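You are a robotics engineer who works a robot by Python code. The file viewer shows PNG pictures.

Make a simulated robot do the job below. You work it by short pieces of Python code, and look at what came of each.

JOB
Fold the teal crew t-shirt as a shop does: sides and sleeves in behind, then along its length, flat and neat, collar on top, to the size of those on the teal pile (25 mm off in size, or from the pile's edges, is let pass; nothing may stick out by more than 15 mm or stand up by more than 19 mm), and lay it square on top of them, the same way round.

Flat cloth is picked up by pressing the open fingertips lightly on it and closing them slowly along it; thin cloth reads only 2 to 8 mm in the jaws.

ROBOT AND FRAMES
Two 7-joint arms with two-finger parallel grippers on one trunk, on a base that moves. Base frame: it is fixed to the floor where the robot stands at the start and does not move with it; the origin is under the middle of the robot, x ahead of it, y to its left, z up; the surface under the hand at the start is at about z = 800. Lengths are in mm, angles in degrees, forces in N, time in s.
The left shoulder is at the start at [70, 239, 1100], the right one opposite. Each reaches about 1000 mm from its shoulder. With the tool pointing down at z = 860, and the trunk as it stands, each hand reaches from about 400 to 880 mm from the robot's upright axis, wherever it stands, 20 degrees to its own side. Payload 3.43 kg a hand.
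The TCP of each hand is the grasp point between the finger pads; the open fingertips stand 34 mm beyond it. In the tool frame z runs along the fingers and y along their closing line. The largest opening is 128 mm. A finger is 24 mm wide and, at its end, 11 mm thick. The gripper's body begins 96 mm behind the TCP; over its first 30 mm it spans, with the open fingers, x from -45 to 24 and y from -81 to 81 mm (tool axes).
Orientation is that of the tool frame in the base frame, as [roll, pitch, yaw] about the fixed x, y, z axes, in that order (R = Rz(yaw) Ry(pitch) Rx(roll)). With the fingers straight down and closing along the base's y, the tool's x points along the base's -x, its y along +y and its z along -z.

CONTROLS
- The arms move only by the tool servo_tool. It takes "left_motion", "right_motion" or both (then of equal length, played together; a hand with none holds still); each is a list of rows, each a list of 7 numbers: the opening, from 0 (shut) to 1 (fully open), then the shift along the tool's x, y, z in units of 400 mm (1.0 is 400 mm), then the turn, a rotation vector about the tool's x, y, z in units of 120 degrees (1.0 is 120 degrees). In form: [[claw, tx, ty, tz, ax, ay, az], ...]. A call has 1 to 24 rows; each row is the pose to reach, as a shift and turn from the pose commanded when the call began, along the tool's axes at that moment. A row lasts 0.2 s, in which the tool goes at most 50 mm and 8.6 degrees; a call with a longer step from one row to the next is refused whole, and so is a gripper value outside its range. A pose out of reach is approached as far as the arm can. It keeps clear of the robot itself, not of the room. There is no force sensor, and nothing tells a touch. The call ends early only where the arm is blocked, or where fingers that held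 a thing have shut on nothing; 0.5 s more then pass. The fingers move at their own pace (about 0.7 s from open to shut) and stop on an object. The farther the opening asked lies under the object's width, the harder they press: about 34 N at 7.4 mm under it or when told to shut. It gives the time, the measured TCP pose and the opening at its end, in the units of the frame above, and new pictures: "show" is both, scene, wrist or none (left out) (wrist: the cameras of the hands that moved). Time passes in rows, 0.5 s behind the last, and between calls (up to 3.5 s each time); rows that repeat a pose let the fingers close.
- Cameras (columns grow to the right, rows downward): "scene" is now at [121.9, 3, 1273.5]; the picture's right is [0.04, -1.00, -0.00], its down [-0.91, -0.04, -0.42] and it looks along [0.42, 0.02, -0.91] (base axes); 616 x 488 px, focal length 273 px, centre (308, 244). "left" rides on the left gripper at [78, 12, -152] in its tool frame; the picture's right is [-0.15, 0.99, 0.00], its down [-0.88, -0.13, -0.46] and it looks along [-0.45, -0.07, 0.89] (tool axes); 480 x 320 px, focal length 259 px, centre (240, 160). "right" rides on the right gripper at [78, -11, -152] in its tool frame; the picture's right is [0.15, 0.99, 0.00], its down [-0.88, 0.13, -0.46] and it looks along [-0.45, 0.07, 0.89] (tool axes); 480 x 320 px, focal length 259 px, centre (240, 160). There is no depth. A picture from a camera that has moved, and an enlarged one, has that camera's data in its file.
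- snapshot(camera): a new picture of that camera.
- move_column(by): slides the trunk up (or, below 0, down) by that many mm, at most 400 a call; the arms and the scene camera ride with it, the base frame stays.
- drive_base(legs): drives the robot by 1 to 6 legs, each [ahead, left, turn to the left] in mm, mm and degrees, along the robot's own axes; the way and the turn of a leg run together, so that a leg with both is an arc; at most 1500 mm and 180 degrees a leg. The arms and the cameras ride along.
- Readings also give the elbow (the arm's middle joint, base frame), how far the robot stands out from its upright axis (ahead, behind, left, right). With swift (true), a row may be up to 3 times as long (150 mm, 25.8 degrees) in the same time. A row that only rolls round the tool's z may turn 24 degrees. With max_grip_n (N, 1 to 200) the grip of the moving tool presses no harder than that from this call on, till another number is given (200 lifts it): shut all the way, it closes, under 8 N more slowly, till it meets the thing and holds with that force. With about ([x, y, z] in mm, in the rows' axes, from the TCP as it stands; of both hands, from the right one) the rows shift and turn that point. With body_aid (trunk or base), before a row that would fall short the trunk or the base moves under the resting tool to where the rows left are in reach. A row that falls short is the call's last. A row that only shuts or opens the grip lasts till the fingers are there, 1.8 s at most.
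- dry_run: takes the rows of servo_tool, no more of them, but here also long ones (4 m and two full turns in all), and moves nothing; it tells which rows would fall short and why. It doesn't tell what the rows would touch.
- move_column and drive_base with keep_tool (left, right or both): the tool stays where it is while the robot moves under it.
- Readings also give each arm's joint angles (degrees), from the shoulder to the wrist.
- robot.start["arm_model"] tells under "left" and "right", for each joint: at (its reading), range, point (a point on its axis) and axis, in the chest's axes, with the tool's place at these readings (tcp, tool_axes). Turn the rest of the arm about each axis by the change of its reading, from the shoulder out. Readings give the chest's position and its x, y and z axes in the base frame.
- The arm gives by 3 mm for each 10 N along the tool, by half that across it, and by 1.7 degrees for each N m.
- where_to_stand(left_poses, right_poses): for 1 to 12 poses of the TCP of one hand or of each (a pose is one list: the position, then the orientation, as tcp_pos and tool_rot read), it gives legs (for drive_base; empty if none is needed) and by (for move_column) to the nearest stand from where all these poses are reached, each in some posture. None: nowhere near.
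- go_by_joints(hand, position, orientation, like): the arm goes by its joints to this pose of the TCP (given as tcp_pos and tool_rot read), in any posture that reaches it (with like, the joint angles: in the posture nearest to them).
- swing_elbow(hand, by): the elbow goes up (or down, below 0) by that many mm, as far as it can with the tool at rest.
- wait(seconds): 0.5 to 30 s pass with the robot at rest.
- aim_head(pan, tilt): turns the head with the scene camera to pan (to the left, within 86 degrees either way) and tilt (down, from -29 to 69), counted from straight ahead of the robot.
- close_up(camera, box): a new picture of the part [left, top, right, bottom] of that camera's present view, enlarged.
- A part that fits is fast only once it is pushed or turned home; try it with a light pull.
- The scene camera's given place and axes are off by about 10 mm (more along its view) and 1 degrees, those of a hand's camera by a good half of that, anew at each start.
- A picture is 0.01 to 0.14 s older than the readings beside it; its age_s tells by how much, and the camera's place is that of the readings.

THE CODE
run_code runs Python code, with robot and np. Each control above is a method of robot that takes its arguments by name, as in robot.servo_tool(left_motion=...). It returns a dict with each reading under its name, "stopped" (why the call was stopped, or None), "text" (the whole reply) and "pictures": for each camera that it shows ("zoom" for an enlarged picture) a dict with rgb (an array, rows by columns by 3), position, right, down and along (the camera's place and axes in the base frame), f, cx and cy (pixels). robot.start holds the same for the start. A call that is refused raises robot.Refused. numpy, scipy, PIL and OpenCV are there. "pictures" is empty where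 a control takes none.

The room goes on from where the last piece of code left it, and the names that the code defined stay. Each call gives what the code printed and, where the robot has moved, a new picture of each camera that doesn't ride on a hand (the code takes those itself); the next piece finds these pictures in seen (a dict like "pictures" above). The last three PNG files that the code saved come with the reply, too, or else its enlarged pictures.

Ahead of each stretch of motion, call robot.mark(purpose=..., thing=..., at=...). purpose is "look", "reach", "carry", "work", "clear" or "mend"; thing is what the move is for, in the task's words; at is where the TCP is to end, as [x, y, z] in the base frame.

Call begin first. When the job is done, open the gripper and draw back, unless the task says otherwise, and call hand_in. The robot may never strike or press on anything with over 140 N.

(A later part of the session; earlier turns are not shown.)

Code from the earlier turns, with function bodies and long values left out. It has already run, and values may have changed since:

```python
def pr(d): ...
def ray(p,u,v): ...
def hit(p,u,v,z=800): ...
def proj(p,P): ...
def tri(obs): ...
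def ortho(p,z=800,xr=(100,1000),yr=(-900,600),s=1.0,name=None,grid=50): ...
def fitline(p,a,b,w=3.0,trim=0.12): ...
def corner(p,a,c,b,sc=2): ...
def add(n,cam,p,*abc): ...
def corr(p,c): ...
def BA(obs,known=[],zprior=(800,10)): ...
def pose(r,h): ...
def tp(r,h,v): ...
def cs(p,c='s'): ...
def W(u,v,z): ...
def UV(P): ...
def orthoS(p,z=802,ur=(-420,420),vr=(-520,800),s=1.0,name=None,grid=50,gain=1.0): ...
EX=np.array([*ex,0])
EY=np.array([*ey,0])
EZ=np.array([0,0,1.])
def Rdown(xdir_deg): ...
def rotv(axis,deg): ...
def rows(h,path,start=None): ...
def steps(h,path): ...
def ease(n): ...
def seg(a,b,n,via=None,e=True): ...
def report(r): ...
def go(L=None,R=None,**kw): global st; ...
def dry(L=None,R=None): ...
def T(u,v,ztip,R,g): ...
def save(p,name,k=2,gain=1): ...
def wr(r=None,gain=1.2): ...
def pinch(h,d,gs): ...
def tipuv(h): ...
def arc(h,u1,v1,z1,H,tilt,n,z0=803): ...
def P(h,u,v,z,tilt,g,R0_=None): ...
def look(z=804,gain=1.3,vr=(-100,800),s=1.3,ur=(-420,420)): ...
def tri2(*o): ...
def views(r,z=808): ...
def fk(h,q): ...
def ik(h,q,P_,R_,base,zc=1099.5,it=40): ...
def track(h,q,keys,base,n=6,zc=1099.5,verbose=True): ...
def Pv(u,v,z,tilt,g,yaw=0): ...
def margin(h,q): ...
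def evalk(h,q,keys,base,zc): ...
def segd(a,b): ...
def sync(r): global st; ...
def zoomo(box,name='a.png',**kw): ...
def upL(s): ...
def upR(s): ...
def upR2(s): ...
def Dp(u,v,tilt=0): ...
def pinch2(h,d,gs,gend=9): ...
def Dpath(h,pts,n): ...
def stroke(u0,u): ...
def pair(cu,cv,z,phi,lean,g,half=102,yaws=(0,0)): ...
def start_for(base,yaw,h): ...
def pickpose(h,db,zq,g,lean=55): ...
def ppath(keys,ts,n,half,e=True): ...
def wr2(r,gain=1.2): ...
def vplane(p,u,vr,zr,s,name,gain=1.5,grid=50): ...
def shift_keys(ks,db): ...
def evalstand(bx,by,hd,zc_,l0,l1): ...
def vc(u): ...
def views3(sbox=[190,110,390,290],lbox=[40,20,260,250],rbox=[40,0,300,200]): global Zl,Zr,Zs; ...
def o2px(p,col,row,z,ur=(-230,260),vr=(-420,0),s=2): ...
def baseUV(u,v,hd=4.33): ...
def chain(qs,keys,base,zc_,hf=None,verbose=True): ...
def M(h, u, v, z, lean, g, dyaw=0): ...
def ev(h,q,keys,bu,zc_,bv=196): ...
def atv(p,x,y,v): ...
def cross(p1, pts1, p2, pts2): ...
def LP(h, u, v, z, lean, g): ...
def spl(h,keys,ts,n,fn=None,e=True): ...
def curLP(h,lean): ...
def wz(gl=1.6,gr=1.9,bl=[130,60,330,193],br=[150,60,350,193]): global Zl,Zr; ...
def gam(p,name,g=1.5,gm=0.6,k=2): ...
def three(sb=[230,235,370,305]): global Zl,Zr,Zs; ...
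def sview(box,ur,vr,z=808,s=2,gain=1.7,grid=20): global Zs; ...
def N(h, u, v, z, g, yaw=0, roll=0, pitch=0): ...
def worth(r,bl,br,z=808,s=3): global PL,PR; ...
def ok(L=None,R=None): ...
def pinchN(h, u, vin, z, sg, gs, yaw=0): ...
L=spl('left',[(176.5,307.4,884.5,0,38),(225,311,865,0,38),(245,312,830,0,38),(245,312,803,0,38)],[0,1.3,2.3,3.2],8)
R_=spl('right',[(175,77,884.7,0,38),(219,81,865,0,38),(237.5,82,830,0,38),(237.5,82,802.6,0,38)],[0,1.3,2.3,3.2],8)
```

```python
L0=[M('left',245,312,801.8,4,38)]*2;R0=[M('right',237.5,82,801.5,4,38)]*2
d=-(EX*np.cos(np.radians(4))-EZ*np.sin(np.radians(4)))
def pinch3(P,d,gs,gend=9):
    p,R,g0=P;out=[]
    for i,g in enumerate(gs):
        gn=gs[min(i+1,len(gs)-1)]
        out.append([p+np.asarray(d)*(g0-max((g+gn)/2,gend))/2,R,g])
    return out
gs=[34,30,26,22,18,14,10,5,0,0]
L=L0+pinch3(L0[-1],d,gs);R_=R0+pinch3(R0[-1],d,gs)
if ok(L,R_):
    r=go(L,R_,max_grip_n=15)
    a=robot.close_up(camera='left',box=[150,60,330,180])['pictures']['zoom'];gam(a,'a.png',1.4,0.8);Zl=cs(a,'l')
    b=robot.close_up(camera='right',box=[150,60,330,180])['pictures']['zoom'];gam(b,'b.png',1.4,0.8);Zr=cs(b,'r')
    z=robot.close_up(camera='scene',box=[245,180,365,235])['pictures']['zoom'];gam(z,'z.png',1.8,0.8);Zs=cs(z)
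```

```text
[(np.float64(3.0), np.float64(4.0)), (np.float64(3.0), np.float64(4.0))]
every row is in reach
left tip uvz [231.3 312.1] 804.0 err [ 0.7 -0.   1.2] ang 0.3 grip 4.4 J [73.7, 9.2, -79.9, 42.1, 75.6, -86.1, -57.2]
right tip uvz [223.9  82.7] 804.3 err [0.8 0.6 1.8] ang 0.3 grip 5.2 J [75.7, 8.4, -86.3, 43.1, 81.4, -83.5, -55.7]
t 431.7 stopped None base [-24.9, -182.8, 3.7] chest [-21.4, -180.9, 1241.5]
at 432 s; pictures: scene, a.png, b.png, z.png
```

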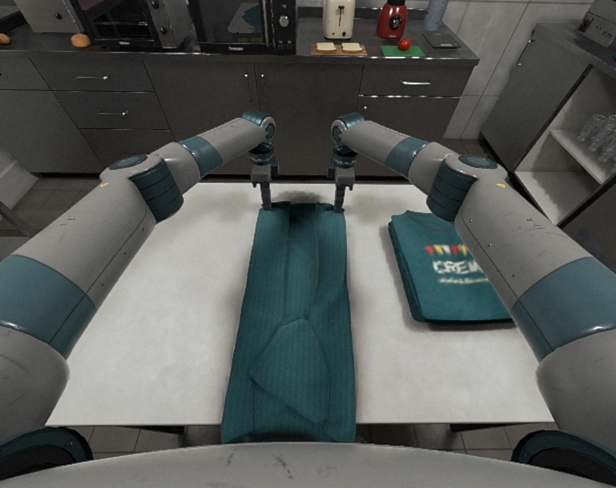

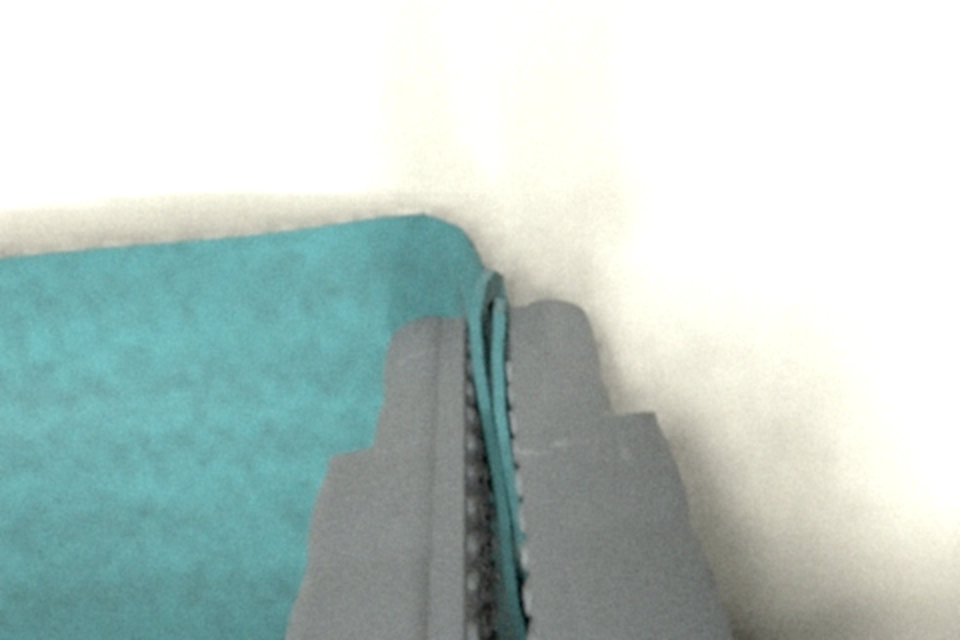

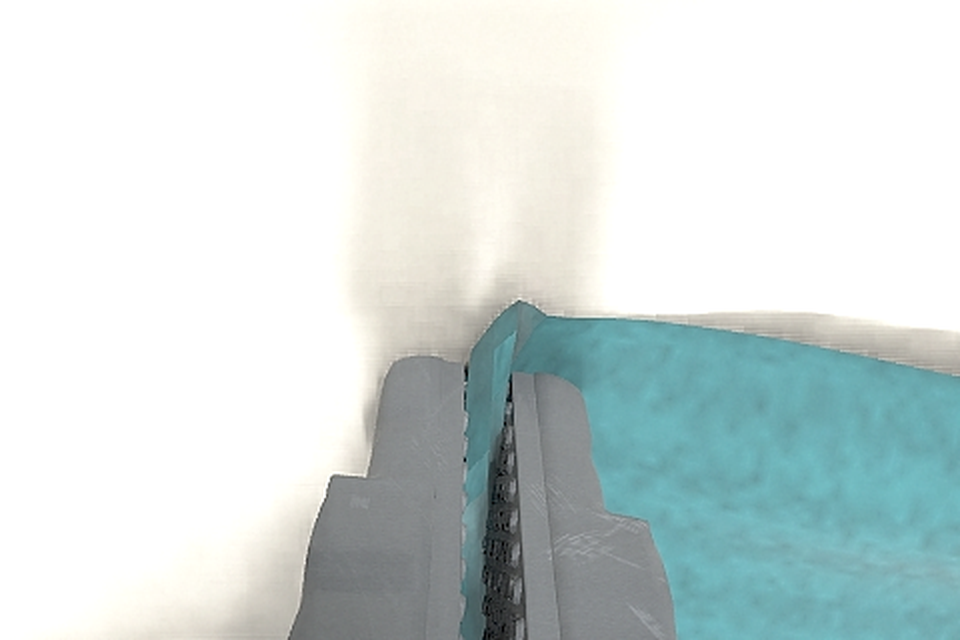

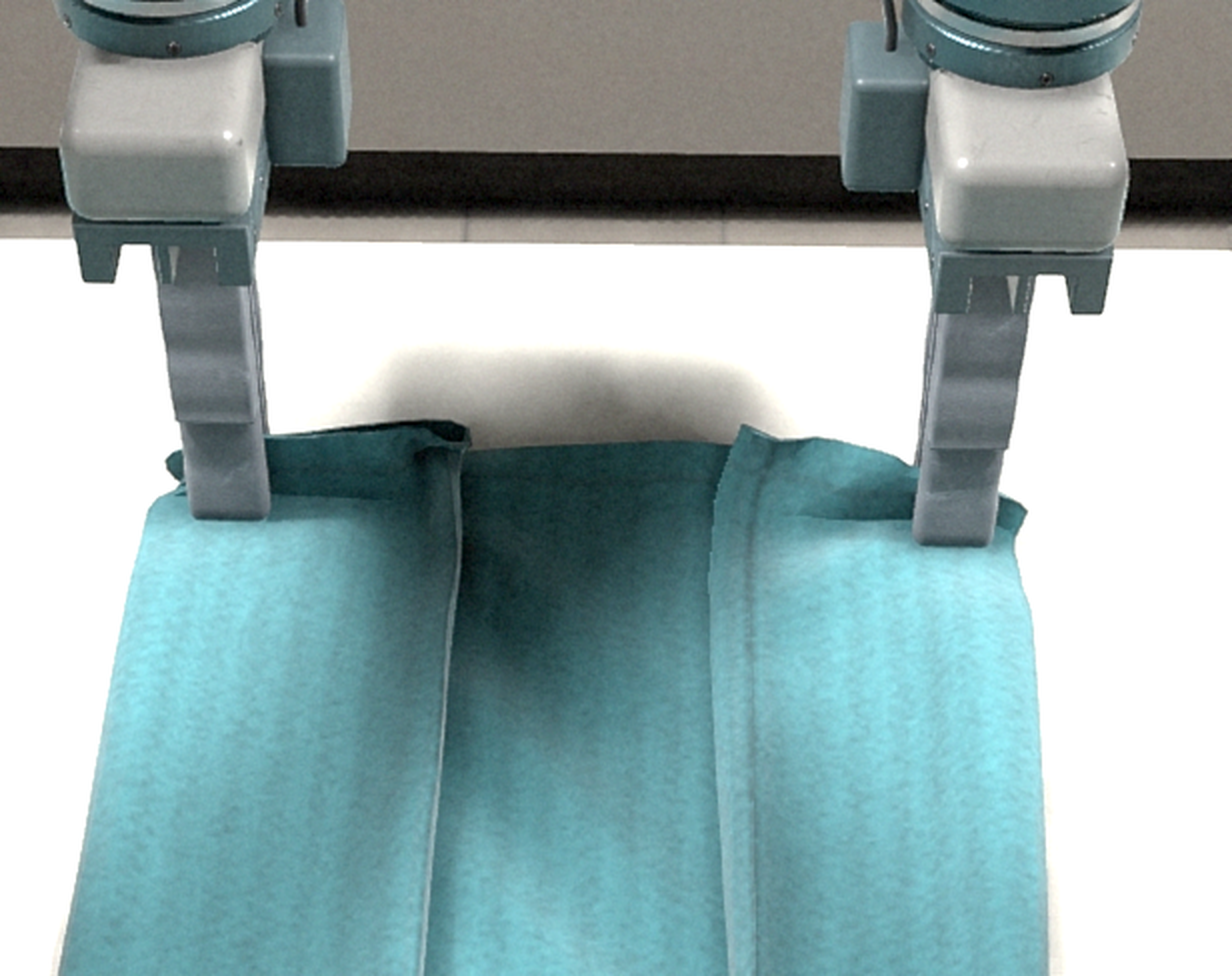

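```python
qL=r['left_joint angles'];qR=r['right_joint angles']
for lt in (-25,-35):
  for bu in (-890,-920,-950):
    out=[]
    for h,q,v0,v1,v2 in (('left',qL,312,325,337),('right',qR,82,95,107)):
        q1,w1,m1=ev(h,q,[(229,v0,803,4,0),(190,v0,890,-3,0),(90,v0+5,1000,-12,0),(-55,v1,1088,lt,0)],-535,1241,194)
        q2,w2,m2=ev(h,q1,[(-55,v1,1088,lt,0)],-720,1241,194)
        q2,w2b,m2b=ev(h,q2,[(-55,v1,1088,lt,0)],bu,1241,194)
        q3,w3,m3=ev(h,q2,[(-55,v1,1088,lt,0),(-210,v1,965,-48,0),(-365,v2,820,-62,0),(-440,v2,770,-62,50),(-350,v2,810,-62,50),(-250,v2,1000,-40,0),(-100,v2,1220,-30,0)],bu,1241,194)
        out.append([float(x) for x in (w1,m1.min(),w2,w2b,m2b.min(),w3,m3.min(),m3.argmin())])
    print(lt,bu,out)
```

```text
-25 -890 [[0.3, 3.0, 0.0, 0.0, 26.0, 0.2, 9.0, 3.0], [0.2, 6.0, 0.0, 0.0, 31.0, 0.1, 6.0, 5.0]]
-25 -920 [[0.3, 3.0, 0.0, 0.1, 28.0, 0.2, 14.0, 3.0], [0.2, 6.0, 0.0, 0.3, 33.0, 0.3, 9.0, 5.0]]
-25 -950 [[0.3, 3.0, 0.0, 0.1, 31.0, 0.1, 17.0, 3.0], [0.2, 6.0, 0.0, 0.0, 29.0, 0.1, 13.0, 5.0]]
-35 -890 [[24.3, 0.0, 0.0, 0.0, 31.0, 0.2, 9.0, 3.0], [4.9, 0.0, 0.0, 0.1, 35.0, 0.1, 6.0, 5.0]]
-35 -920 [[24.3, 0.0, 0.0, 0.0, 34.0, 0.1, 14.0, 3.0], [4.9, 0.0, 0.0, 0.0, 38.0, 0.2, 10.0, 5.0]]
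-35 -950 [[24.3, 0.0, 0.0, 0.0, 37.0, 0.1, 17.0, 3.0], [4.9, 0.0, 0.0, 0.0, 36.0, 0.1, 14.0, 5.0]]
at 432 s; pictures: none, as the robot has not moved
```

```python
robot.mark(purpose='work',thing='hem of the teal crew t-shirt (fold along its length)',at=list(M('left',-363,337,820,-62,0)[0]))
ul,vl,zl=tipuv('left');ur,vr,zr=tipuv('right')
ts=[0,0.8,2,3.6,5.2]
L=spl('left',[(ul,vl,zl,4,0),(224,312.5,835,2,0),(185,314.5,915,-3,0),(85,319,1012,-10,0),(-45,324.5,1084,-20,0)],ts,18)
R_=spl('right',[(ur,vr,zr,4,0),(216,82.5,835,2,0),(177,84.5,915,-3,0),(77,89,1012,-10,0),(-53,94.5,1084,-20,0)],ts,18)
if ok(L,R_):
    r=go(L,R_,show='wrist',max_grip_n=15)
    S=robot.snapshot(camera='scene')['pictures']['scene'];gam(S,'s.png',1.6,0.8)
    gam(r['pictures']['left'],'a.png',1.4,0.8);gam(r['pictures']['right'],'b.png',1.4,0.8)
```

```text
[(np.float64(36.2), np.float64(1.9)), (np.float64(36.2), np.float64(1.9))]
every row is in reach
left tip uvz [-44.7 324.9] 1084.0 err [0.3 0.5 0.1] ang 0.2 grip 4.4 J [97.9, 36.3, -79.3, 136.5, 85.6, -99.5, 9.6]
right tip uvz [-53.1  94.6] 1083.5 err [ 0.   0.  -0.4] ang 0.3 grip 4.8 J [97.8, 30.3, -79.4, 135.2, 85.5, -100.2, 13.1]
t 435.9 stopped None base [-24.9, -182.8, 3.7] chest [-22.3, -180.7, 1240.9]
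at 437 s; pictures: scene, s.png, a.png, b.png
```

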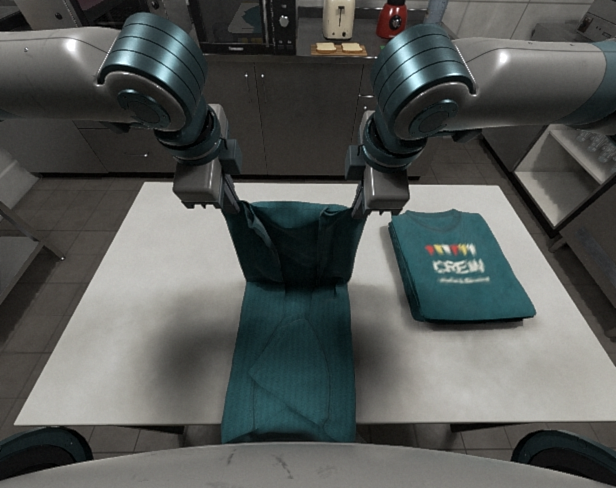

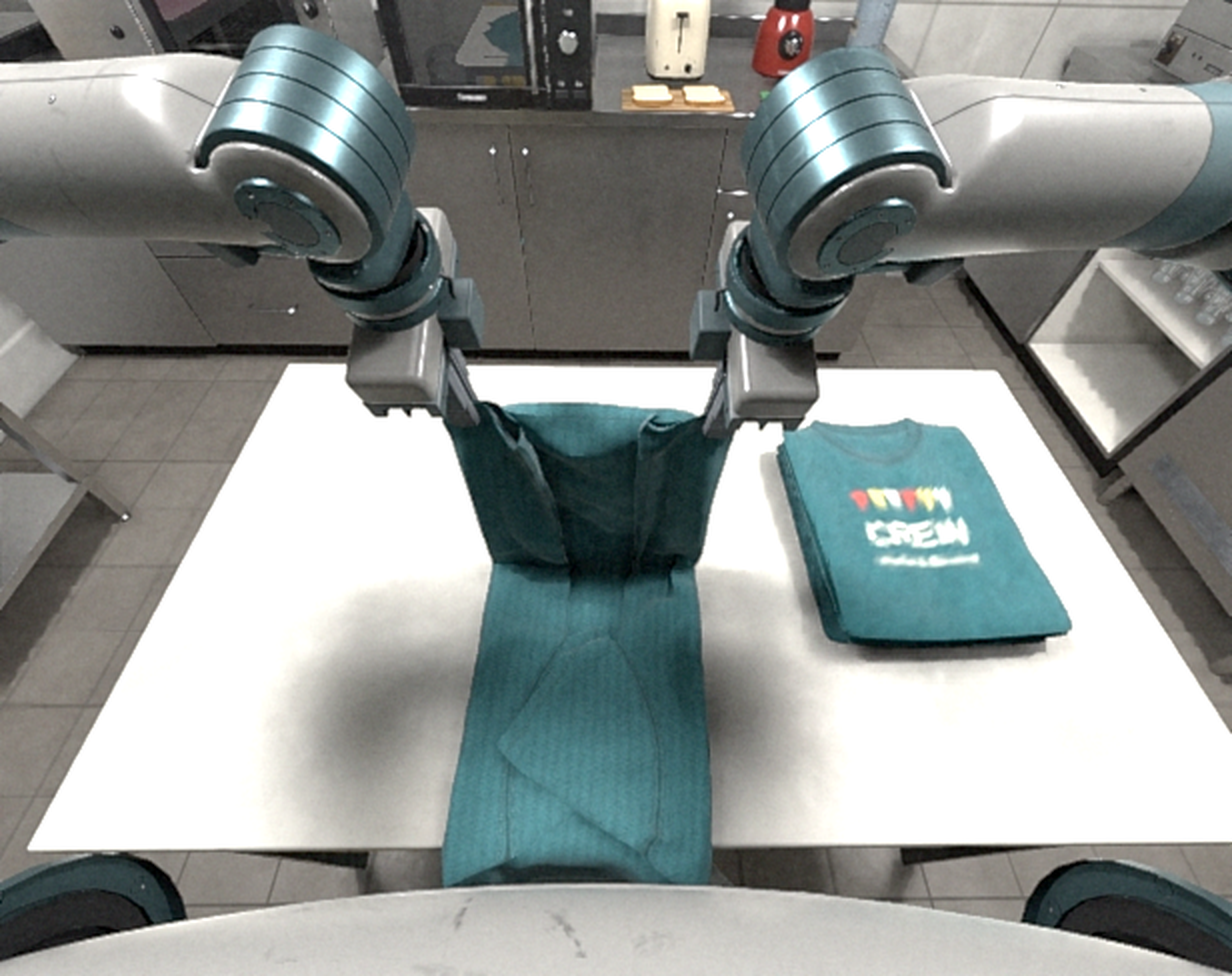

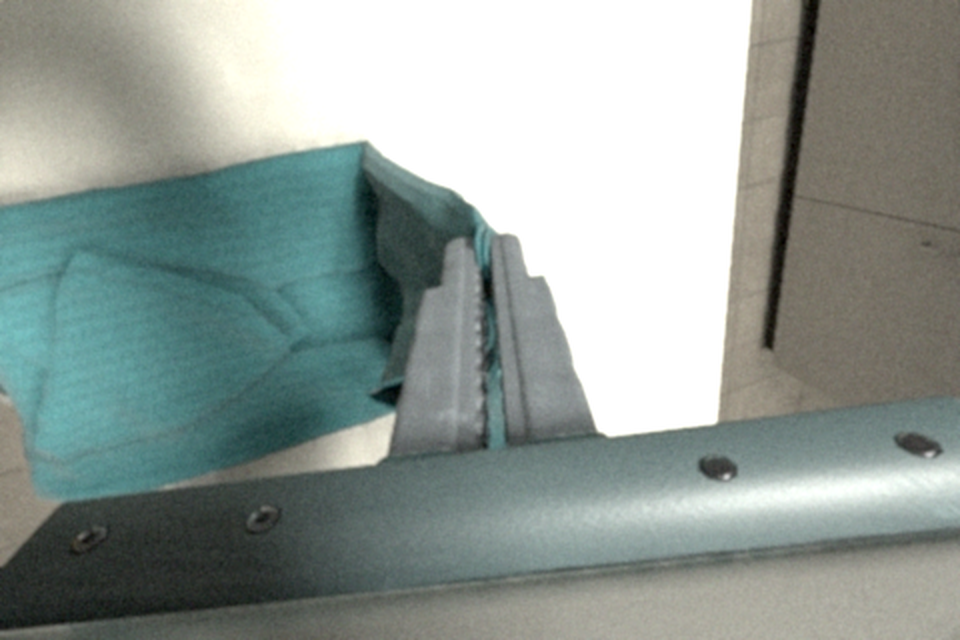

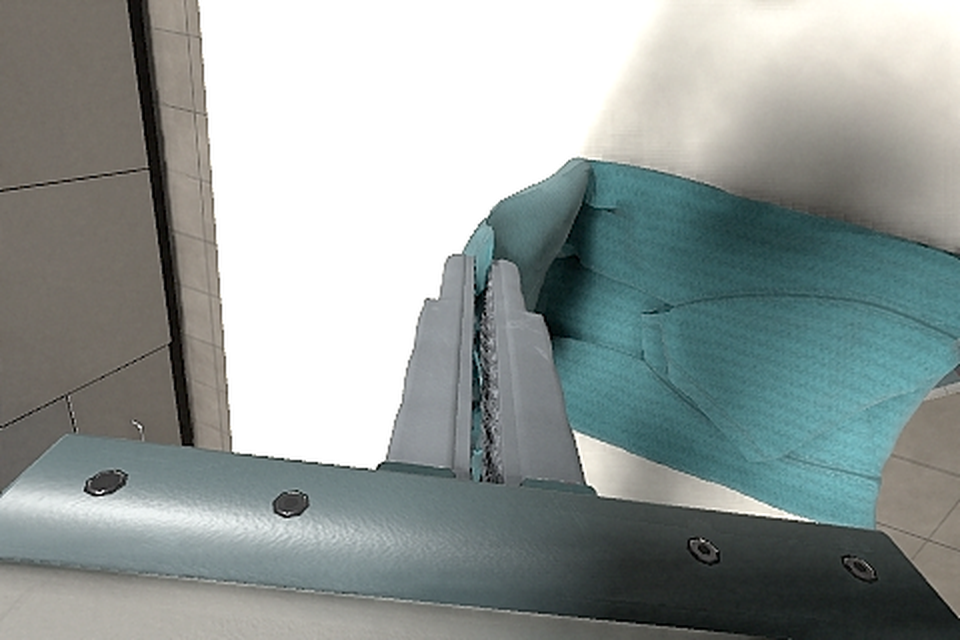

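```python
z=robot.close_up(camera='scene',box=[210,185,380,320])['pictures']['zoom'];gam(z,'z.png',2.6,0.7);Zs=cs(z)
a=robot.close_up(camera='left',box=[130,50,310,230])['pictures']['zoom'];gam(a,'a.png',1.8,0.7);Zl=cs(a,'l')
b=robot.close_up(camera='right',box=[190,60,370,230])['pictures']['zoom'];gam(b,'b.png',1.8,0.7);Zr=cs(b,'r')
```

```text
at 437 s; pictures: z.png, a.png, b.png
```

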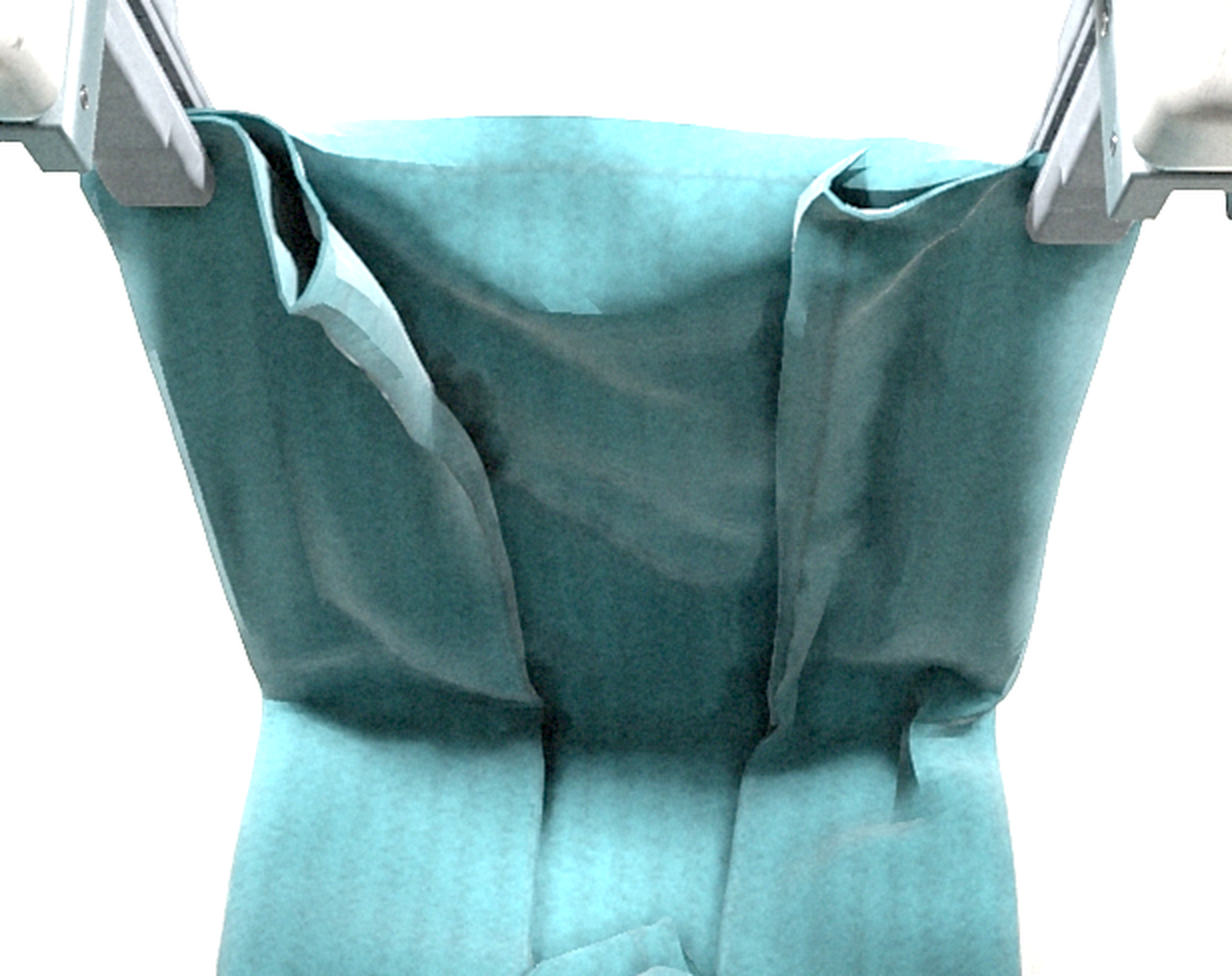

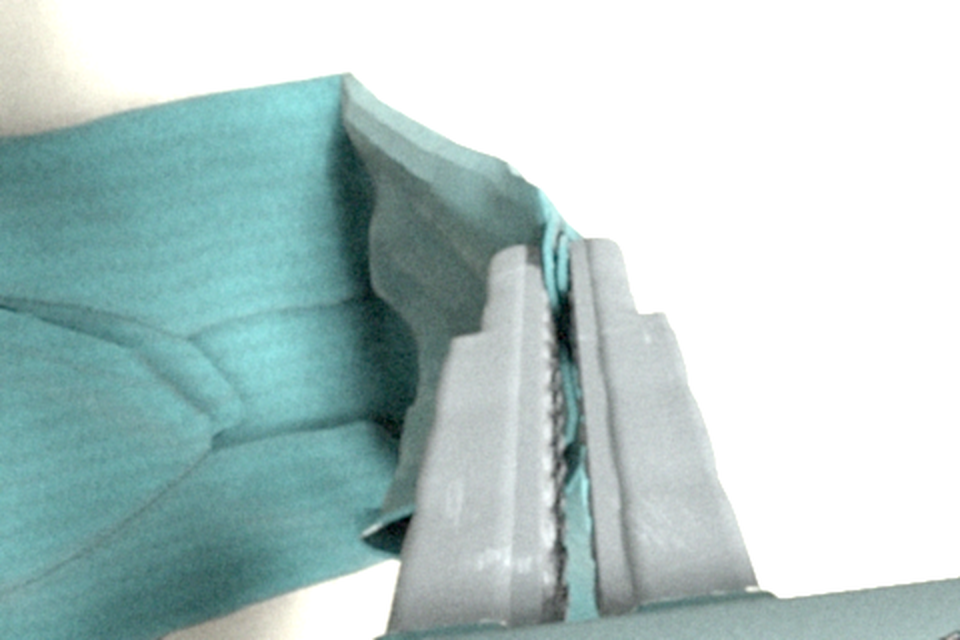

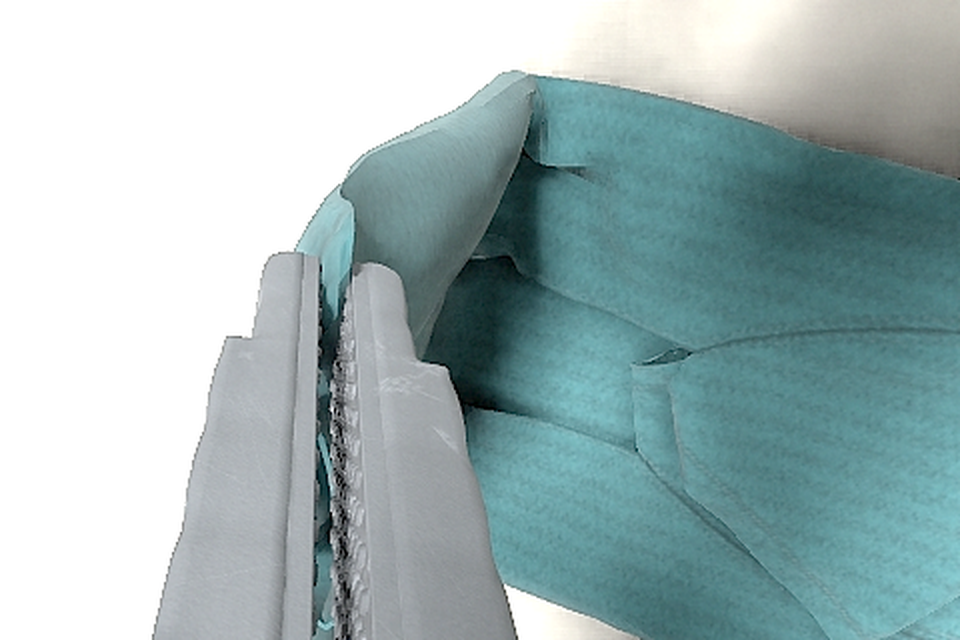

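```python
r=robot.drive_base(legs=[[-370,20,0]],keep_tool='both');print(r['stopped']);sync(r);report(r);print(UV(np.array([*r['robot x, y, heading'][:2],0])))
z=robot.close_up(camera='scene',box=[220,130,390,290])['pictures']['zoom'];gam(z,'z.png',2.4,0.7);Zs=cs(z)
```

```text
None
left tip uvz [-43.  323.3] 1083.0 err [0. 0. 0.] ang 0.0 grip 4.4 J [94.8, 13.8, -81.7, 55.5, 74.9, -85.1, -48.2]
right tip uvz [-51.4  93.7] 1083.0 err [0. 0. 0.] ang 0.0 grip 4.8 J [94.8, 15.0, -81.9, 57.7, 75.5, -85.1, -48.3]
t 444.7 stopped None base [-393.7, -186.1, 3.5] chest [-388.8, -184.8, 1241.0]
[-902.74734966  218.56183646]
at 446 s; pictures: scene, z.png
```

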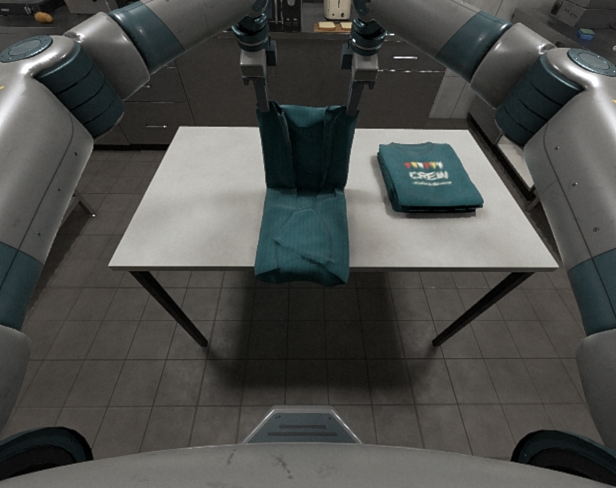

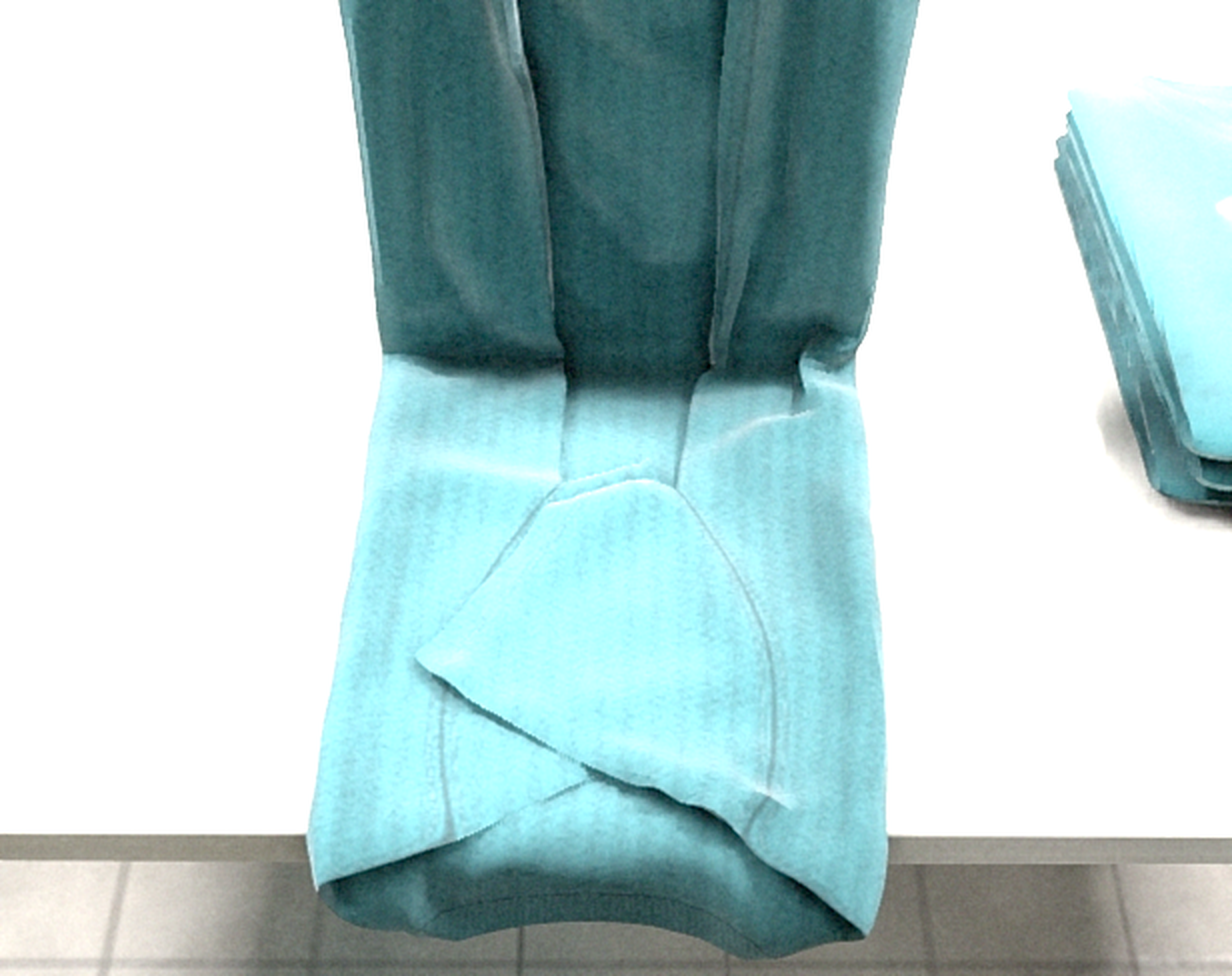

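```python
for n,q in [('L kink',(385,355)),('R kink',(858,350)),('L flap',(565,360)),('R flap',(712,368)),('L sh',(318,888)),('R sh',(865,938)),('neckL',(462,940)),('neckR',(785,957)),('table edge L',(300,835)),('table edge R',(895,838)),('L edge',(308,835)),('R edge',(888,835))]:
    print(n,[UV(hit(Zs,q[0]/2,q[1]/2,z)).round(0) for z in (760,780,800,812)])
PL=cs(robot.snapshot(camera='left')['pictures']['left'],'l');PR=cs(robot.snapshot(camera='right')['pictures']['right'],'r')
print(UV(hit(PL,365/2,142/2,808)),UV(hit(PR,585/2,158/2,808)))
```

```text
L kink [array([ 10., 353.]), array([-13., 349.]), array([-36., 345.]), array([-49., 343.])]
R kink [array([18., 64.]), array([-5., 68.]), array([-28.,  73.]), array([-41.,  75.])]
L flap [array([  7., 243.]), array([-16., 243.]), array([-38., 242.]), array([-52., 242.])]
R flap [array([  1., 154.]), array([-22., 156.]), array([-44., 158.]), array([-58., 159.])]
L sh [array([-364.,  354.]), array([-376.,  350.]), array([-388.,  346.]), array([-395.,  344.])]
R sh [array([-390.,   97.]), array([-401.,  100.]), array([-412.,  104.]), array([-419.,  106.])]
neckL [array([-392.,  284.]), array([-403.,  282.]), array([-414.,  281.]), array([-420.,  279.])]
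neckR [array([-400.,  135.]), array([-411.,  137.]), array([-422.,  140.]), array([-428.,  141.])]
table edge L [array([-335.,  365.]), array([-347.,  361.]), array([-360.,  357.]), array([-368.,  354.])]
table edge R [array([-335.,   77.]), array([-348.,   81.]), array([-361.,   86.]), array([-368.,   88.])]
L edge [array([-335.,  362.]), array([-347.,  358.]), array([-360.,  353.]), array([-368.,  351.])]
R edge [array([-334.,   80.]), array([-346.,   84.]), array([-359.,   89.]), array([-367.,   91.])]
[-41.36755005 343.69977462] [-44.28080067  77.42523234]
at 446 s; pictures: none, as the robot has not moved
```

```python
def MR(h,u,v,z,lean,g,rho=0,dyaw=0):
    # M with a roll about the fingers; rho>0 raises the inner side
    s=1 if h=='left' else -1
    return T(u,v,z,rotv(EZ,dyaw)@rotv(EY,lean)@Rdown(s*(90+rho)),g)
ts=[0,1,2.6,4.2,5.2]
kl=[(-43,323.3,1083,-20,0,0,0),(-88,326,1106,-24,0,3,-0.5),(-180,330,1050,-35,0,9,-1.2),(-266,333.5,952,-48,0,14,-2),(-308,335,900,-55,0,15,-2)]
kr=[(-51.4,93.7,1083,-20,0,0,0),(-97,96,1106,-24,0,2,-0.5),(-189,100,1050,-35,0,6,-1.2),(-276,103.5,952,-48,0,10,-2),(-318,105,900,-55,0,10,-2)]
L=spl('left',kl,ts,18,fn=MR);R_=spl('right',kr,ts,18,fn=MR)
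if ok(L,R_):
    r=go(L,R_,show='wrist')
    gam(r['pictures']['left'],'a.png',1.8,0.7);gam(r['pictures']['right'],'b.png',1.8,0.7)
    z=robot.close_up(camera='scene',box=[220,160,390,300])['pictures']['zoom'];gam(z,'z.png',2.0,0.7);Zs=cs(z)
```

```text
[(np.float64(34.6), np.float64(3.4)), (np.float64(34.8), np.float64(3.5))]
every row is in reach
left tip uvz [-309.   335.5] 900.6 err [-0.9  0.4  0.7] ang 0.4 grip 4.4 J [67.0, 35.5, -99.9, 134.1, 6.0, -96.1, 22.8]
right tip uvz [-318.5  105.1] 900.4 err [-0.4 -0.1  0.5] ang 0.3 grip 4.4 J [69.5, 31.1, -103.2, 133.6, 7.7, -101.2, 23.5]
t 449.6 stopped None base [-393.7, -186.2, 3.5] chest [-391.3, -184.5, 1240.1]
at 450 s; pictures: scene, a.png, b.png, z.png
```

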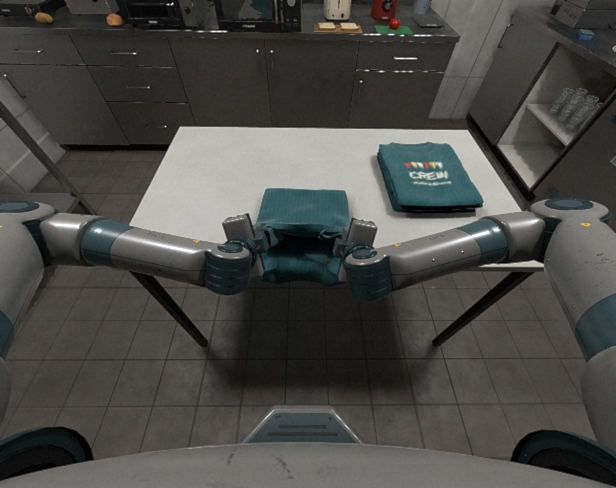

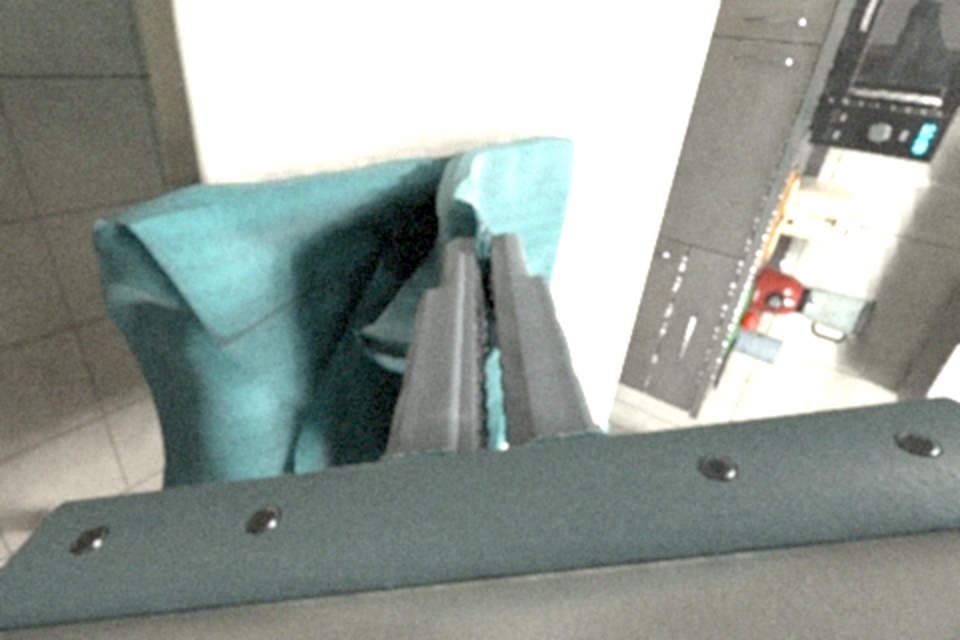

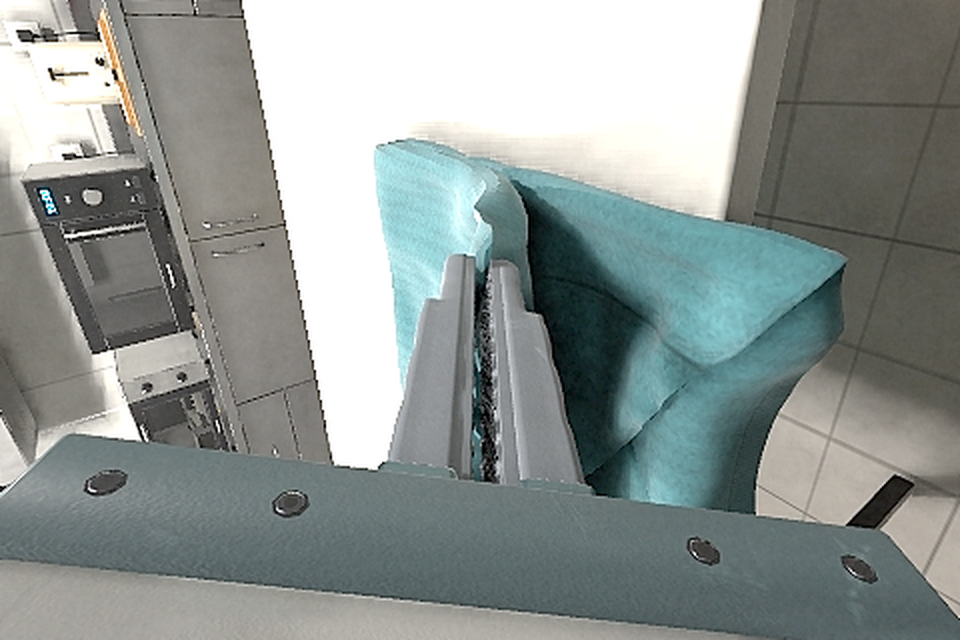

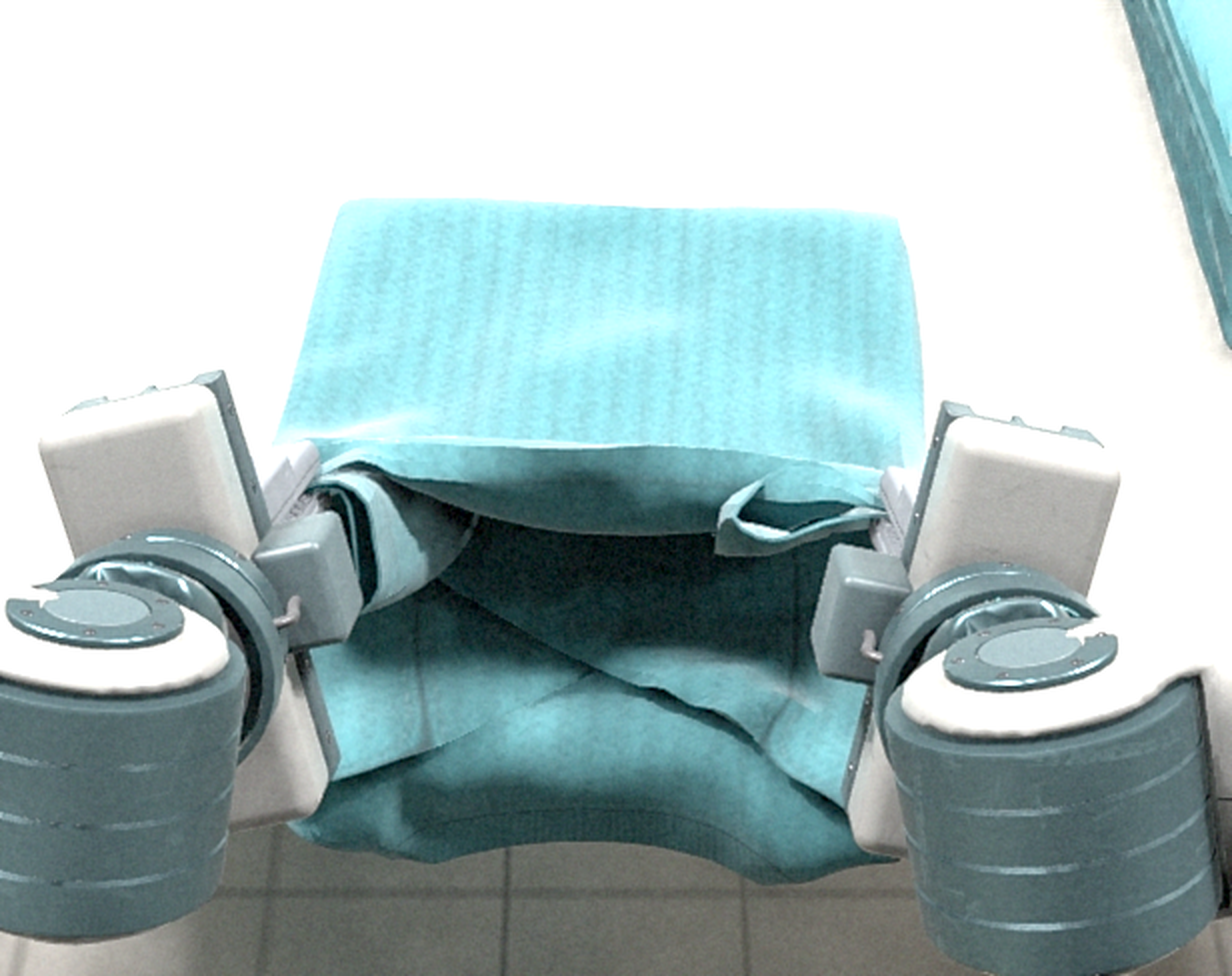

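```python
print('fold',[UV(hit(Zs,q[0]/2,q[1]/2,822)).round(0) for q in ((345,203),(620,205),(897,215))])
kl=[(-308,335,900,-55,0,15,-2),(-318,327,889,-57,0,32,-2),(-330,320,872,-59,0,42,-2)]
kr=[(-318,105,900,-55,0,10,-2),(-328,104,889,-57,0,10,-2),(-340,102,872,-59,0,10,-2)]
L=spl('left',kl,[0,1,2],6,fn=MR);R_=spl('right',kr,[0,1,2],6,fn=MR)
if ok(L,R_):
    r=go(L,R_,show='wrist')
    gam(r['pictures']['left'],'a.png',2.2,0.6);gam(r['pictures']['right'],'b.png',2.2,0.6);Zl=cs(r['pictures']['left'],'l')
    z=robot.close_up(camera='scene',box=[240,205,360,295])['pictures']['zoom'];gam(z,'z.png',2.4,0.6);Zs=cs(z)
```

```text
fold [array([-66., 344.]), array([-66., 211.]), array([-71.,  77.])]
[(np.float64(9.4), np.float64(6.6)), (np.float64(8.9), np.float64(0.9))]
every row is in reach
left tip uvz [-330.6  320.1] 872.2 err [-0.7  0.2  0.1] ang 0.3 grip 4.4 J [54.4, 33.6, -95.8, 133.1, -8.5, -98.7, 44.7]
right tip uvz [-340.8  101.9] 872.1 err [-0.7 -0.3  0.3] ang 0.4 grip 4.4 J [65.4, 30.4, -109.0, 133.8, -3.2, -103.7, 26.4]
t 451.7 stopped None base [-393.6, -186.2, 3.5] chest [-391.5, -184.6, 1240.4]
at 452 s; pictures: scene, a.png, b.png, z.png
```

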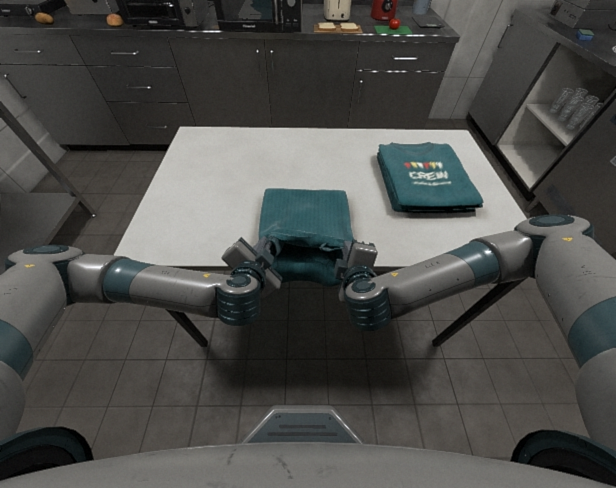

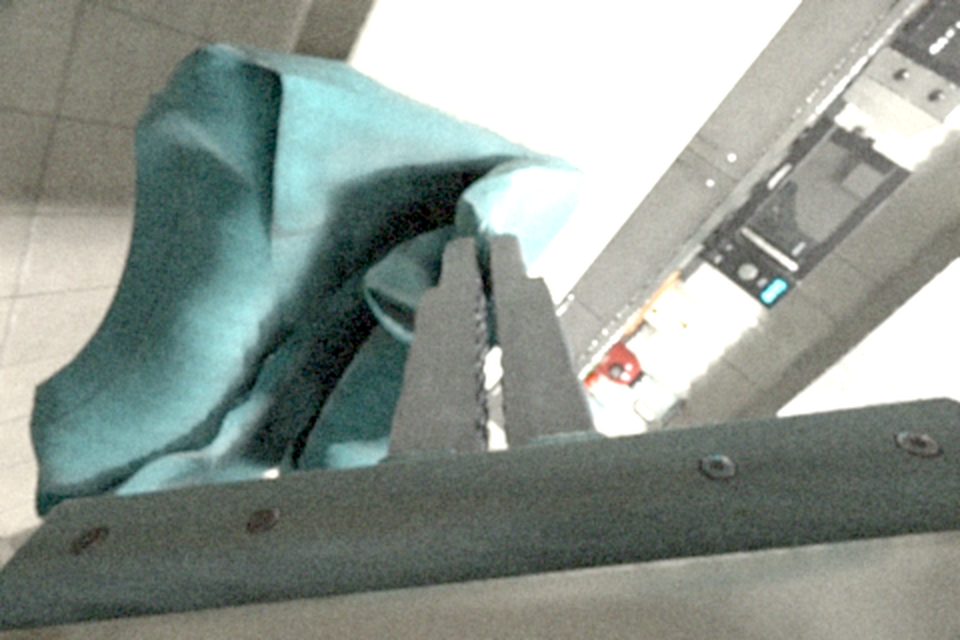

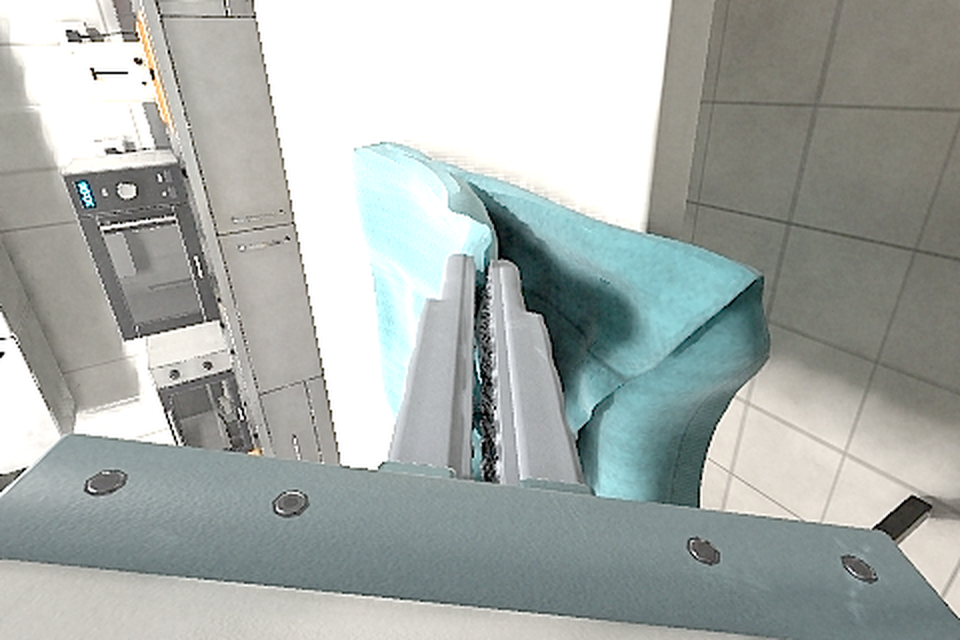

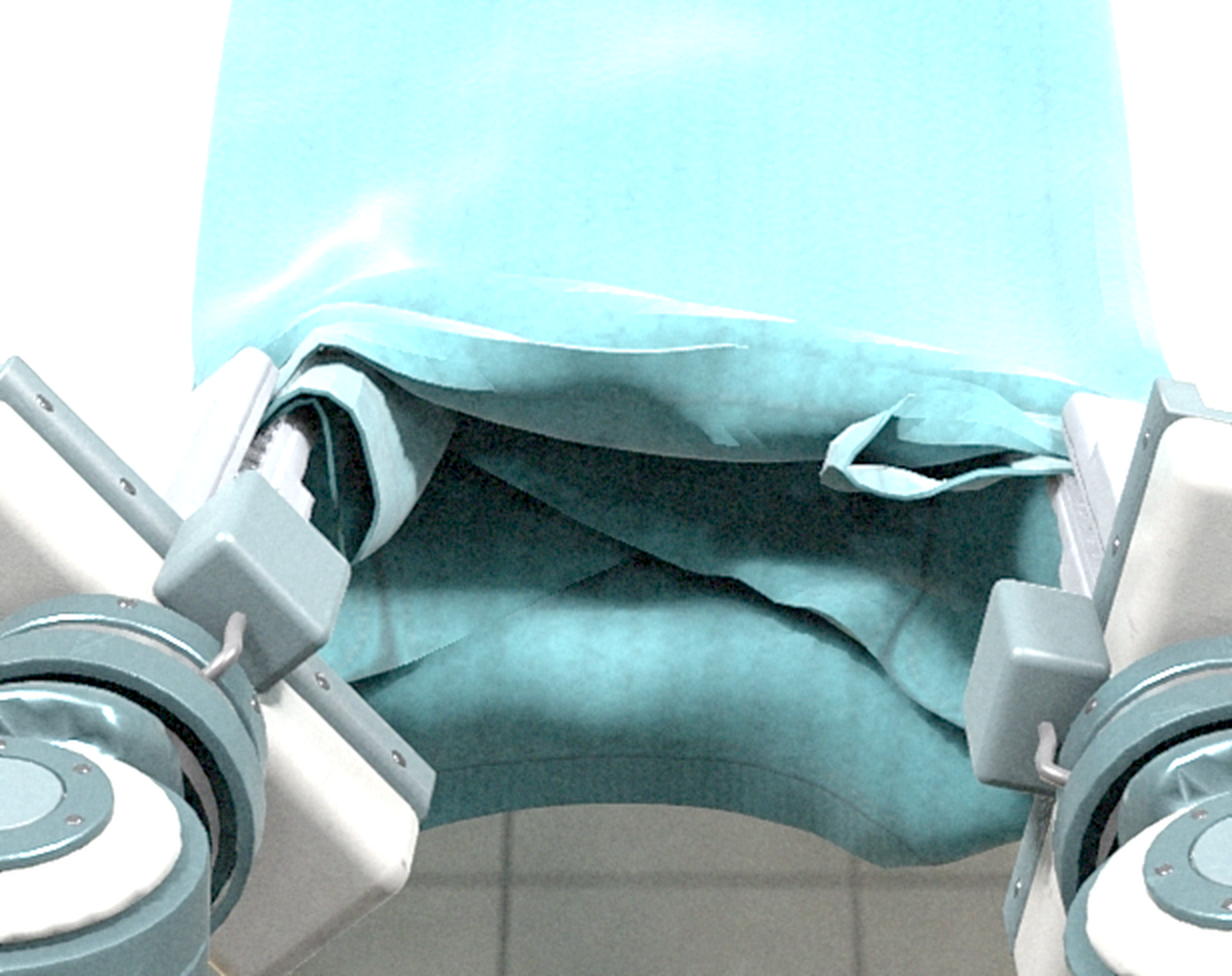

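```python
print(tri2((Zs,350,560),(Zl,367,285)))
print(tri2((Zs,378,480),(Zl,410,340)))
a=robot.close_up(camera='left',box=[120,70,300,230])['pictures']['zoom'];gam(a,'a.png',2.4,0.6);Za=cs(a,'l')
for q in [(420,500),(455,425)]:
    print(q,[UV(hit(Zs,q[0]/2,q[1]/2,z)).round(0) for z in (810,825,840)])
cross(Zs,[(385,535),(420,490),(455,425)],Zl,[(367,285),(372,262),(410,240),(450,225)])
```

```text
(array([-361.3,  295.7]), np.float64(849.2), [array([-0.3, -0.4]), array([-0.4,  0.1])])
(array([-353.,  287.]), np.float64(871.9), [array([0.4, 0.5]), array([ 0.5, -0.1])])
(420, 500) [array([-314.,  282.]), array([-325.,  281.]), array([-336.,  279.])]
(455, 425) [array([-288.,  274.]), array([-299.,  273.]), array([-311.,  271.])]
    (array([-348.5,  287.9]), np.float64(842.2)) 1.1
    (array([-321.1,  281.2]), np.float64(824.1)) 0.0
    (array([-288.3,  273.7]), np.float64(810.3)) 0.3
at 452 s; pictures: a.png
```

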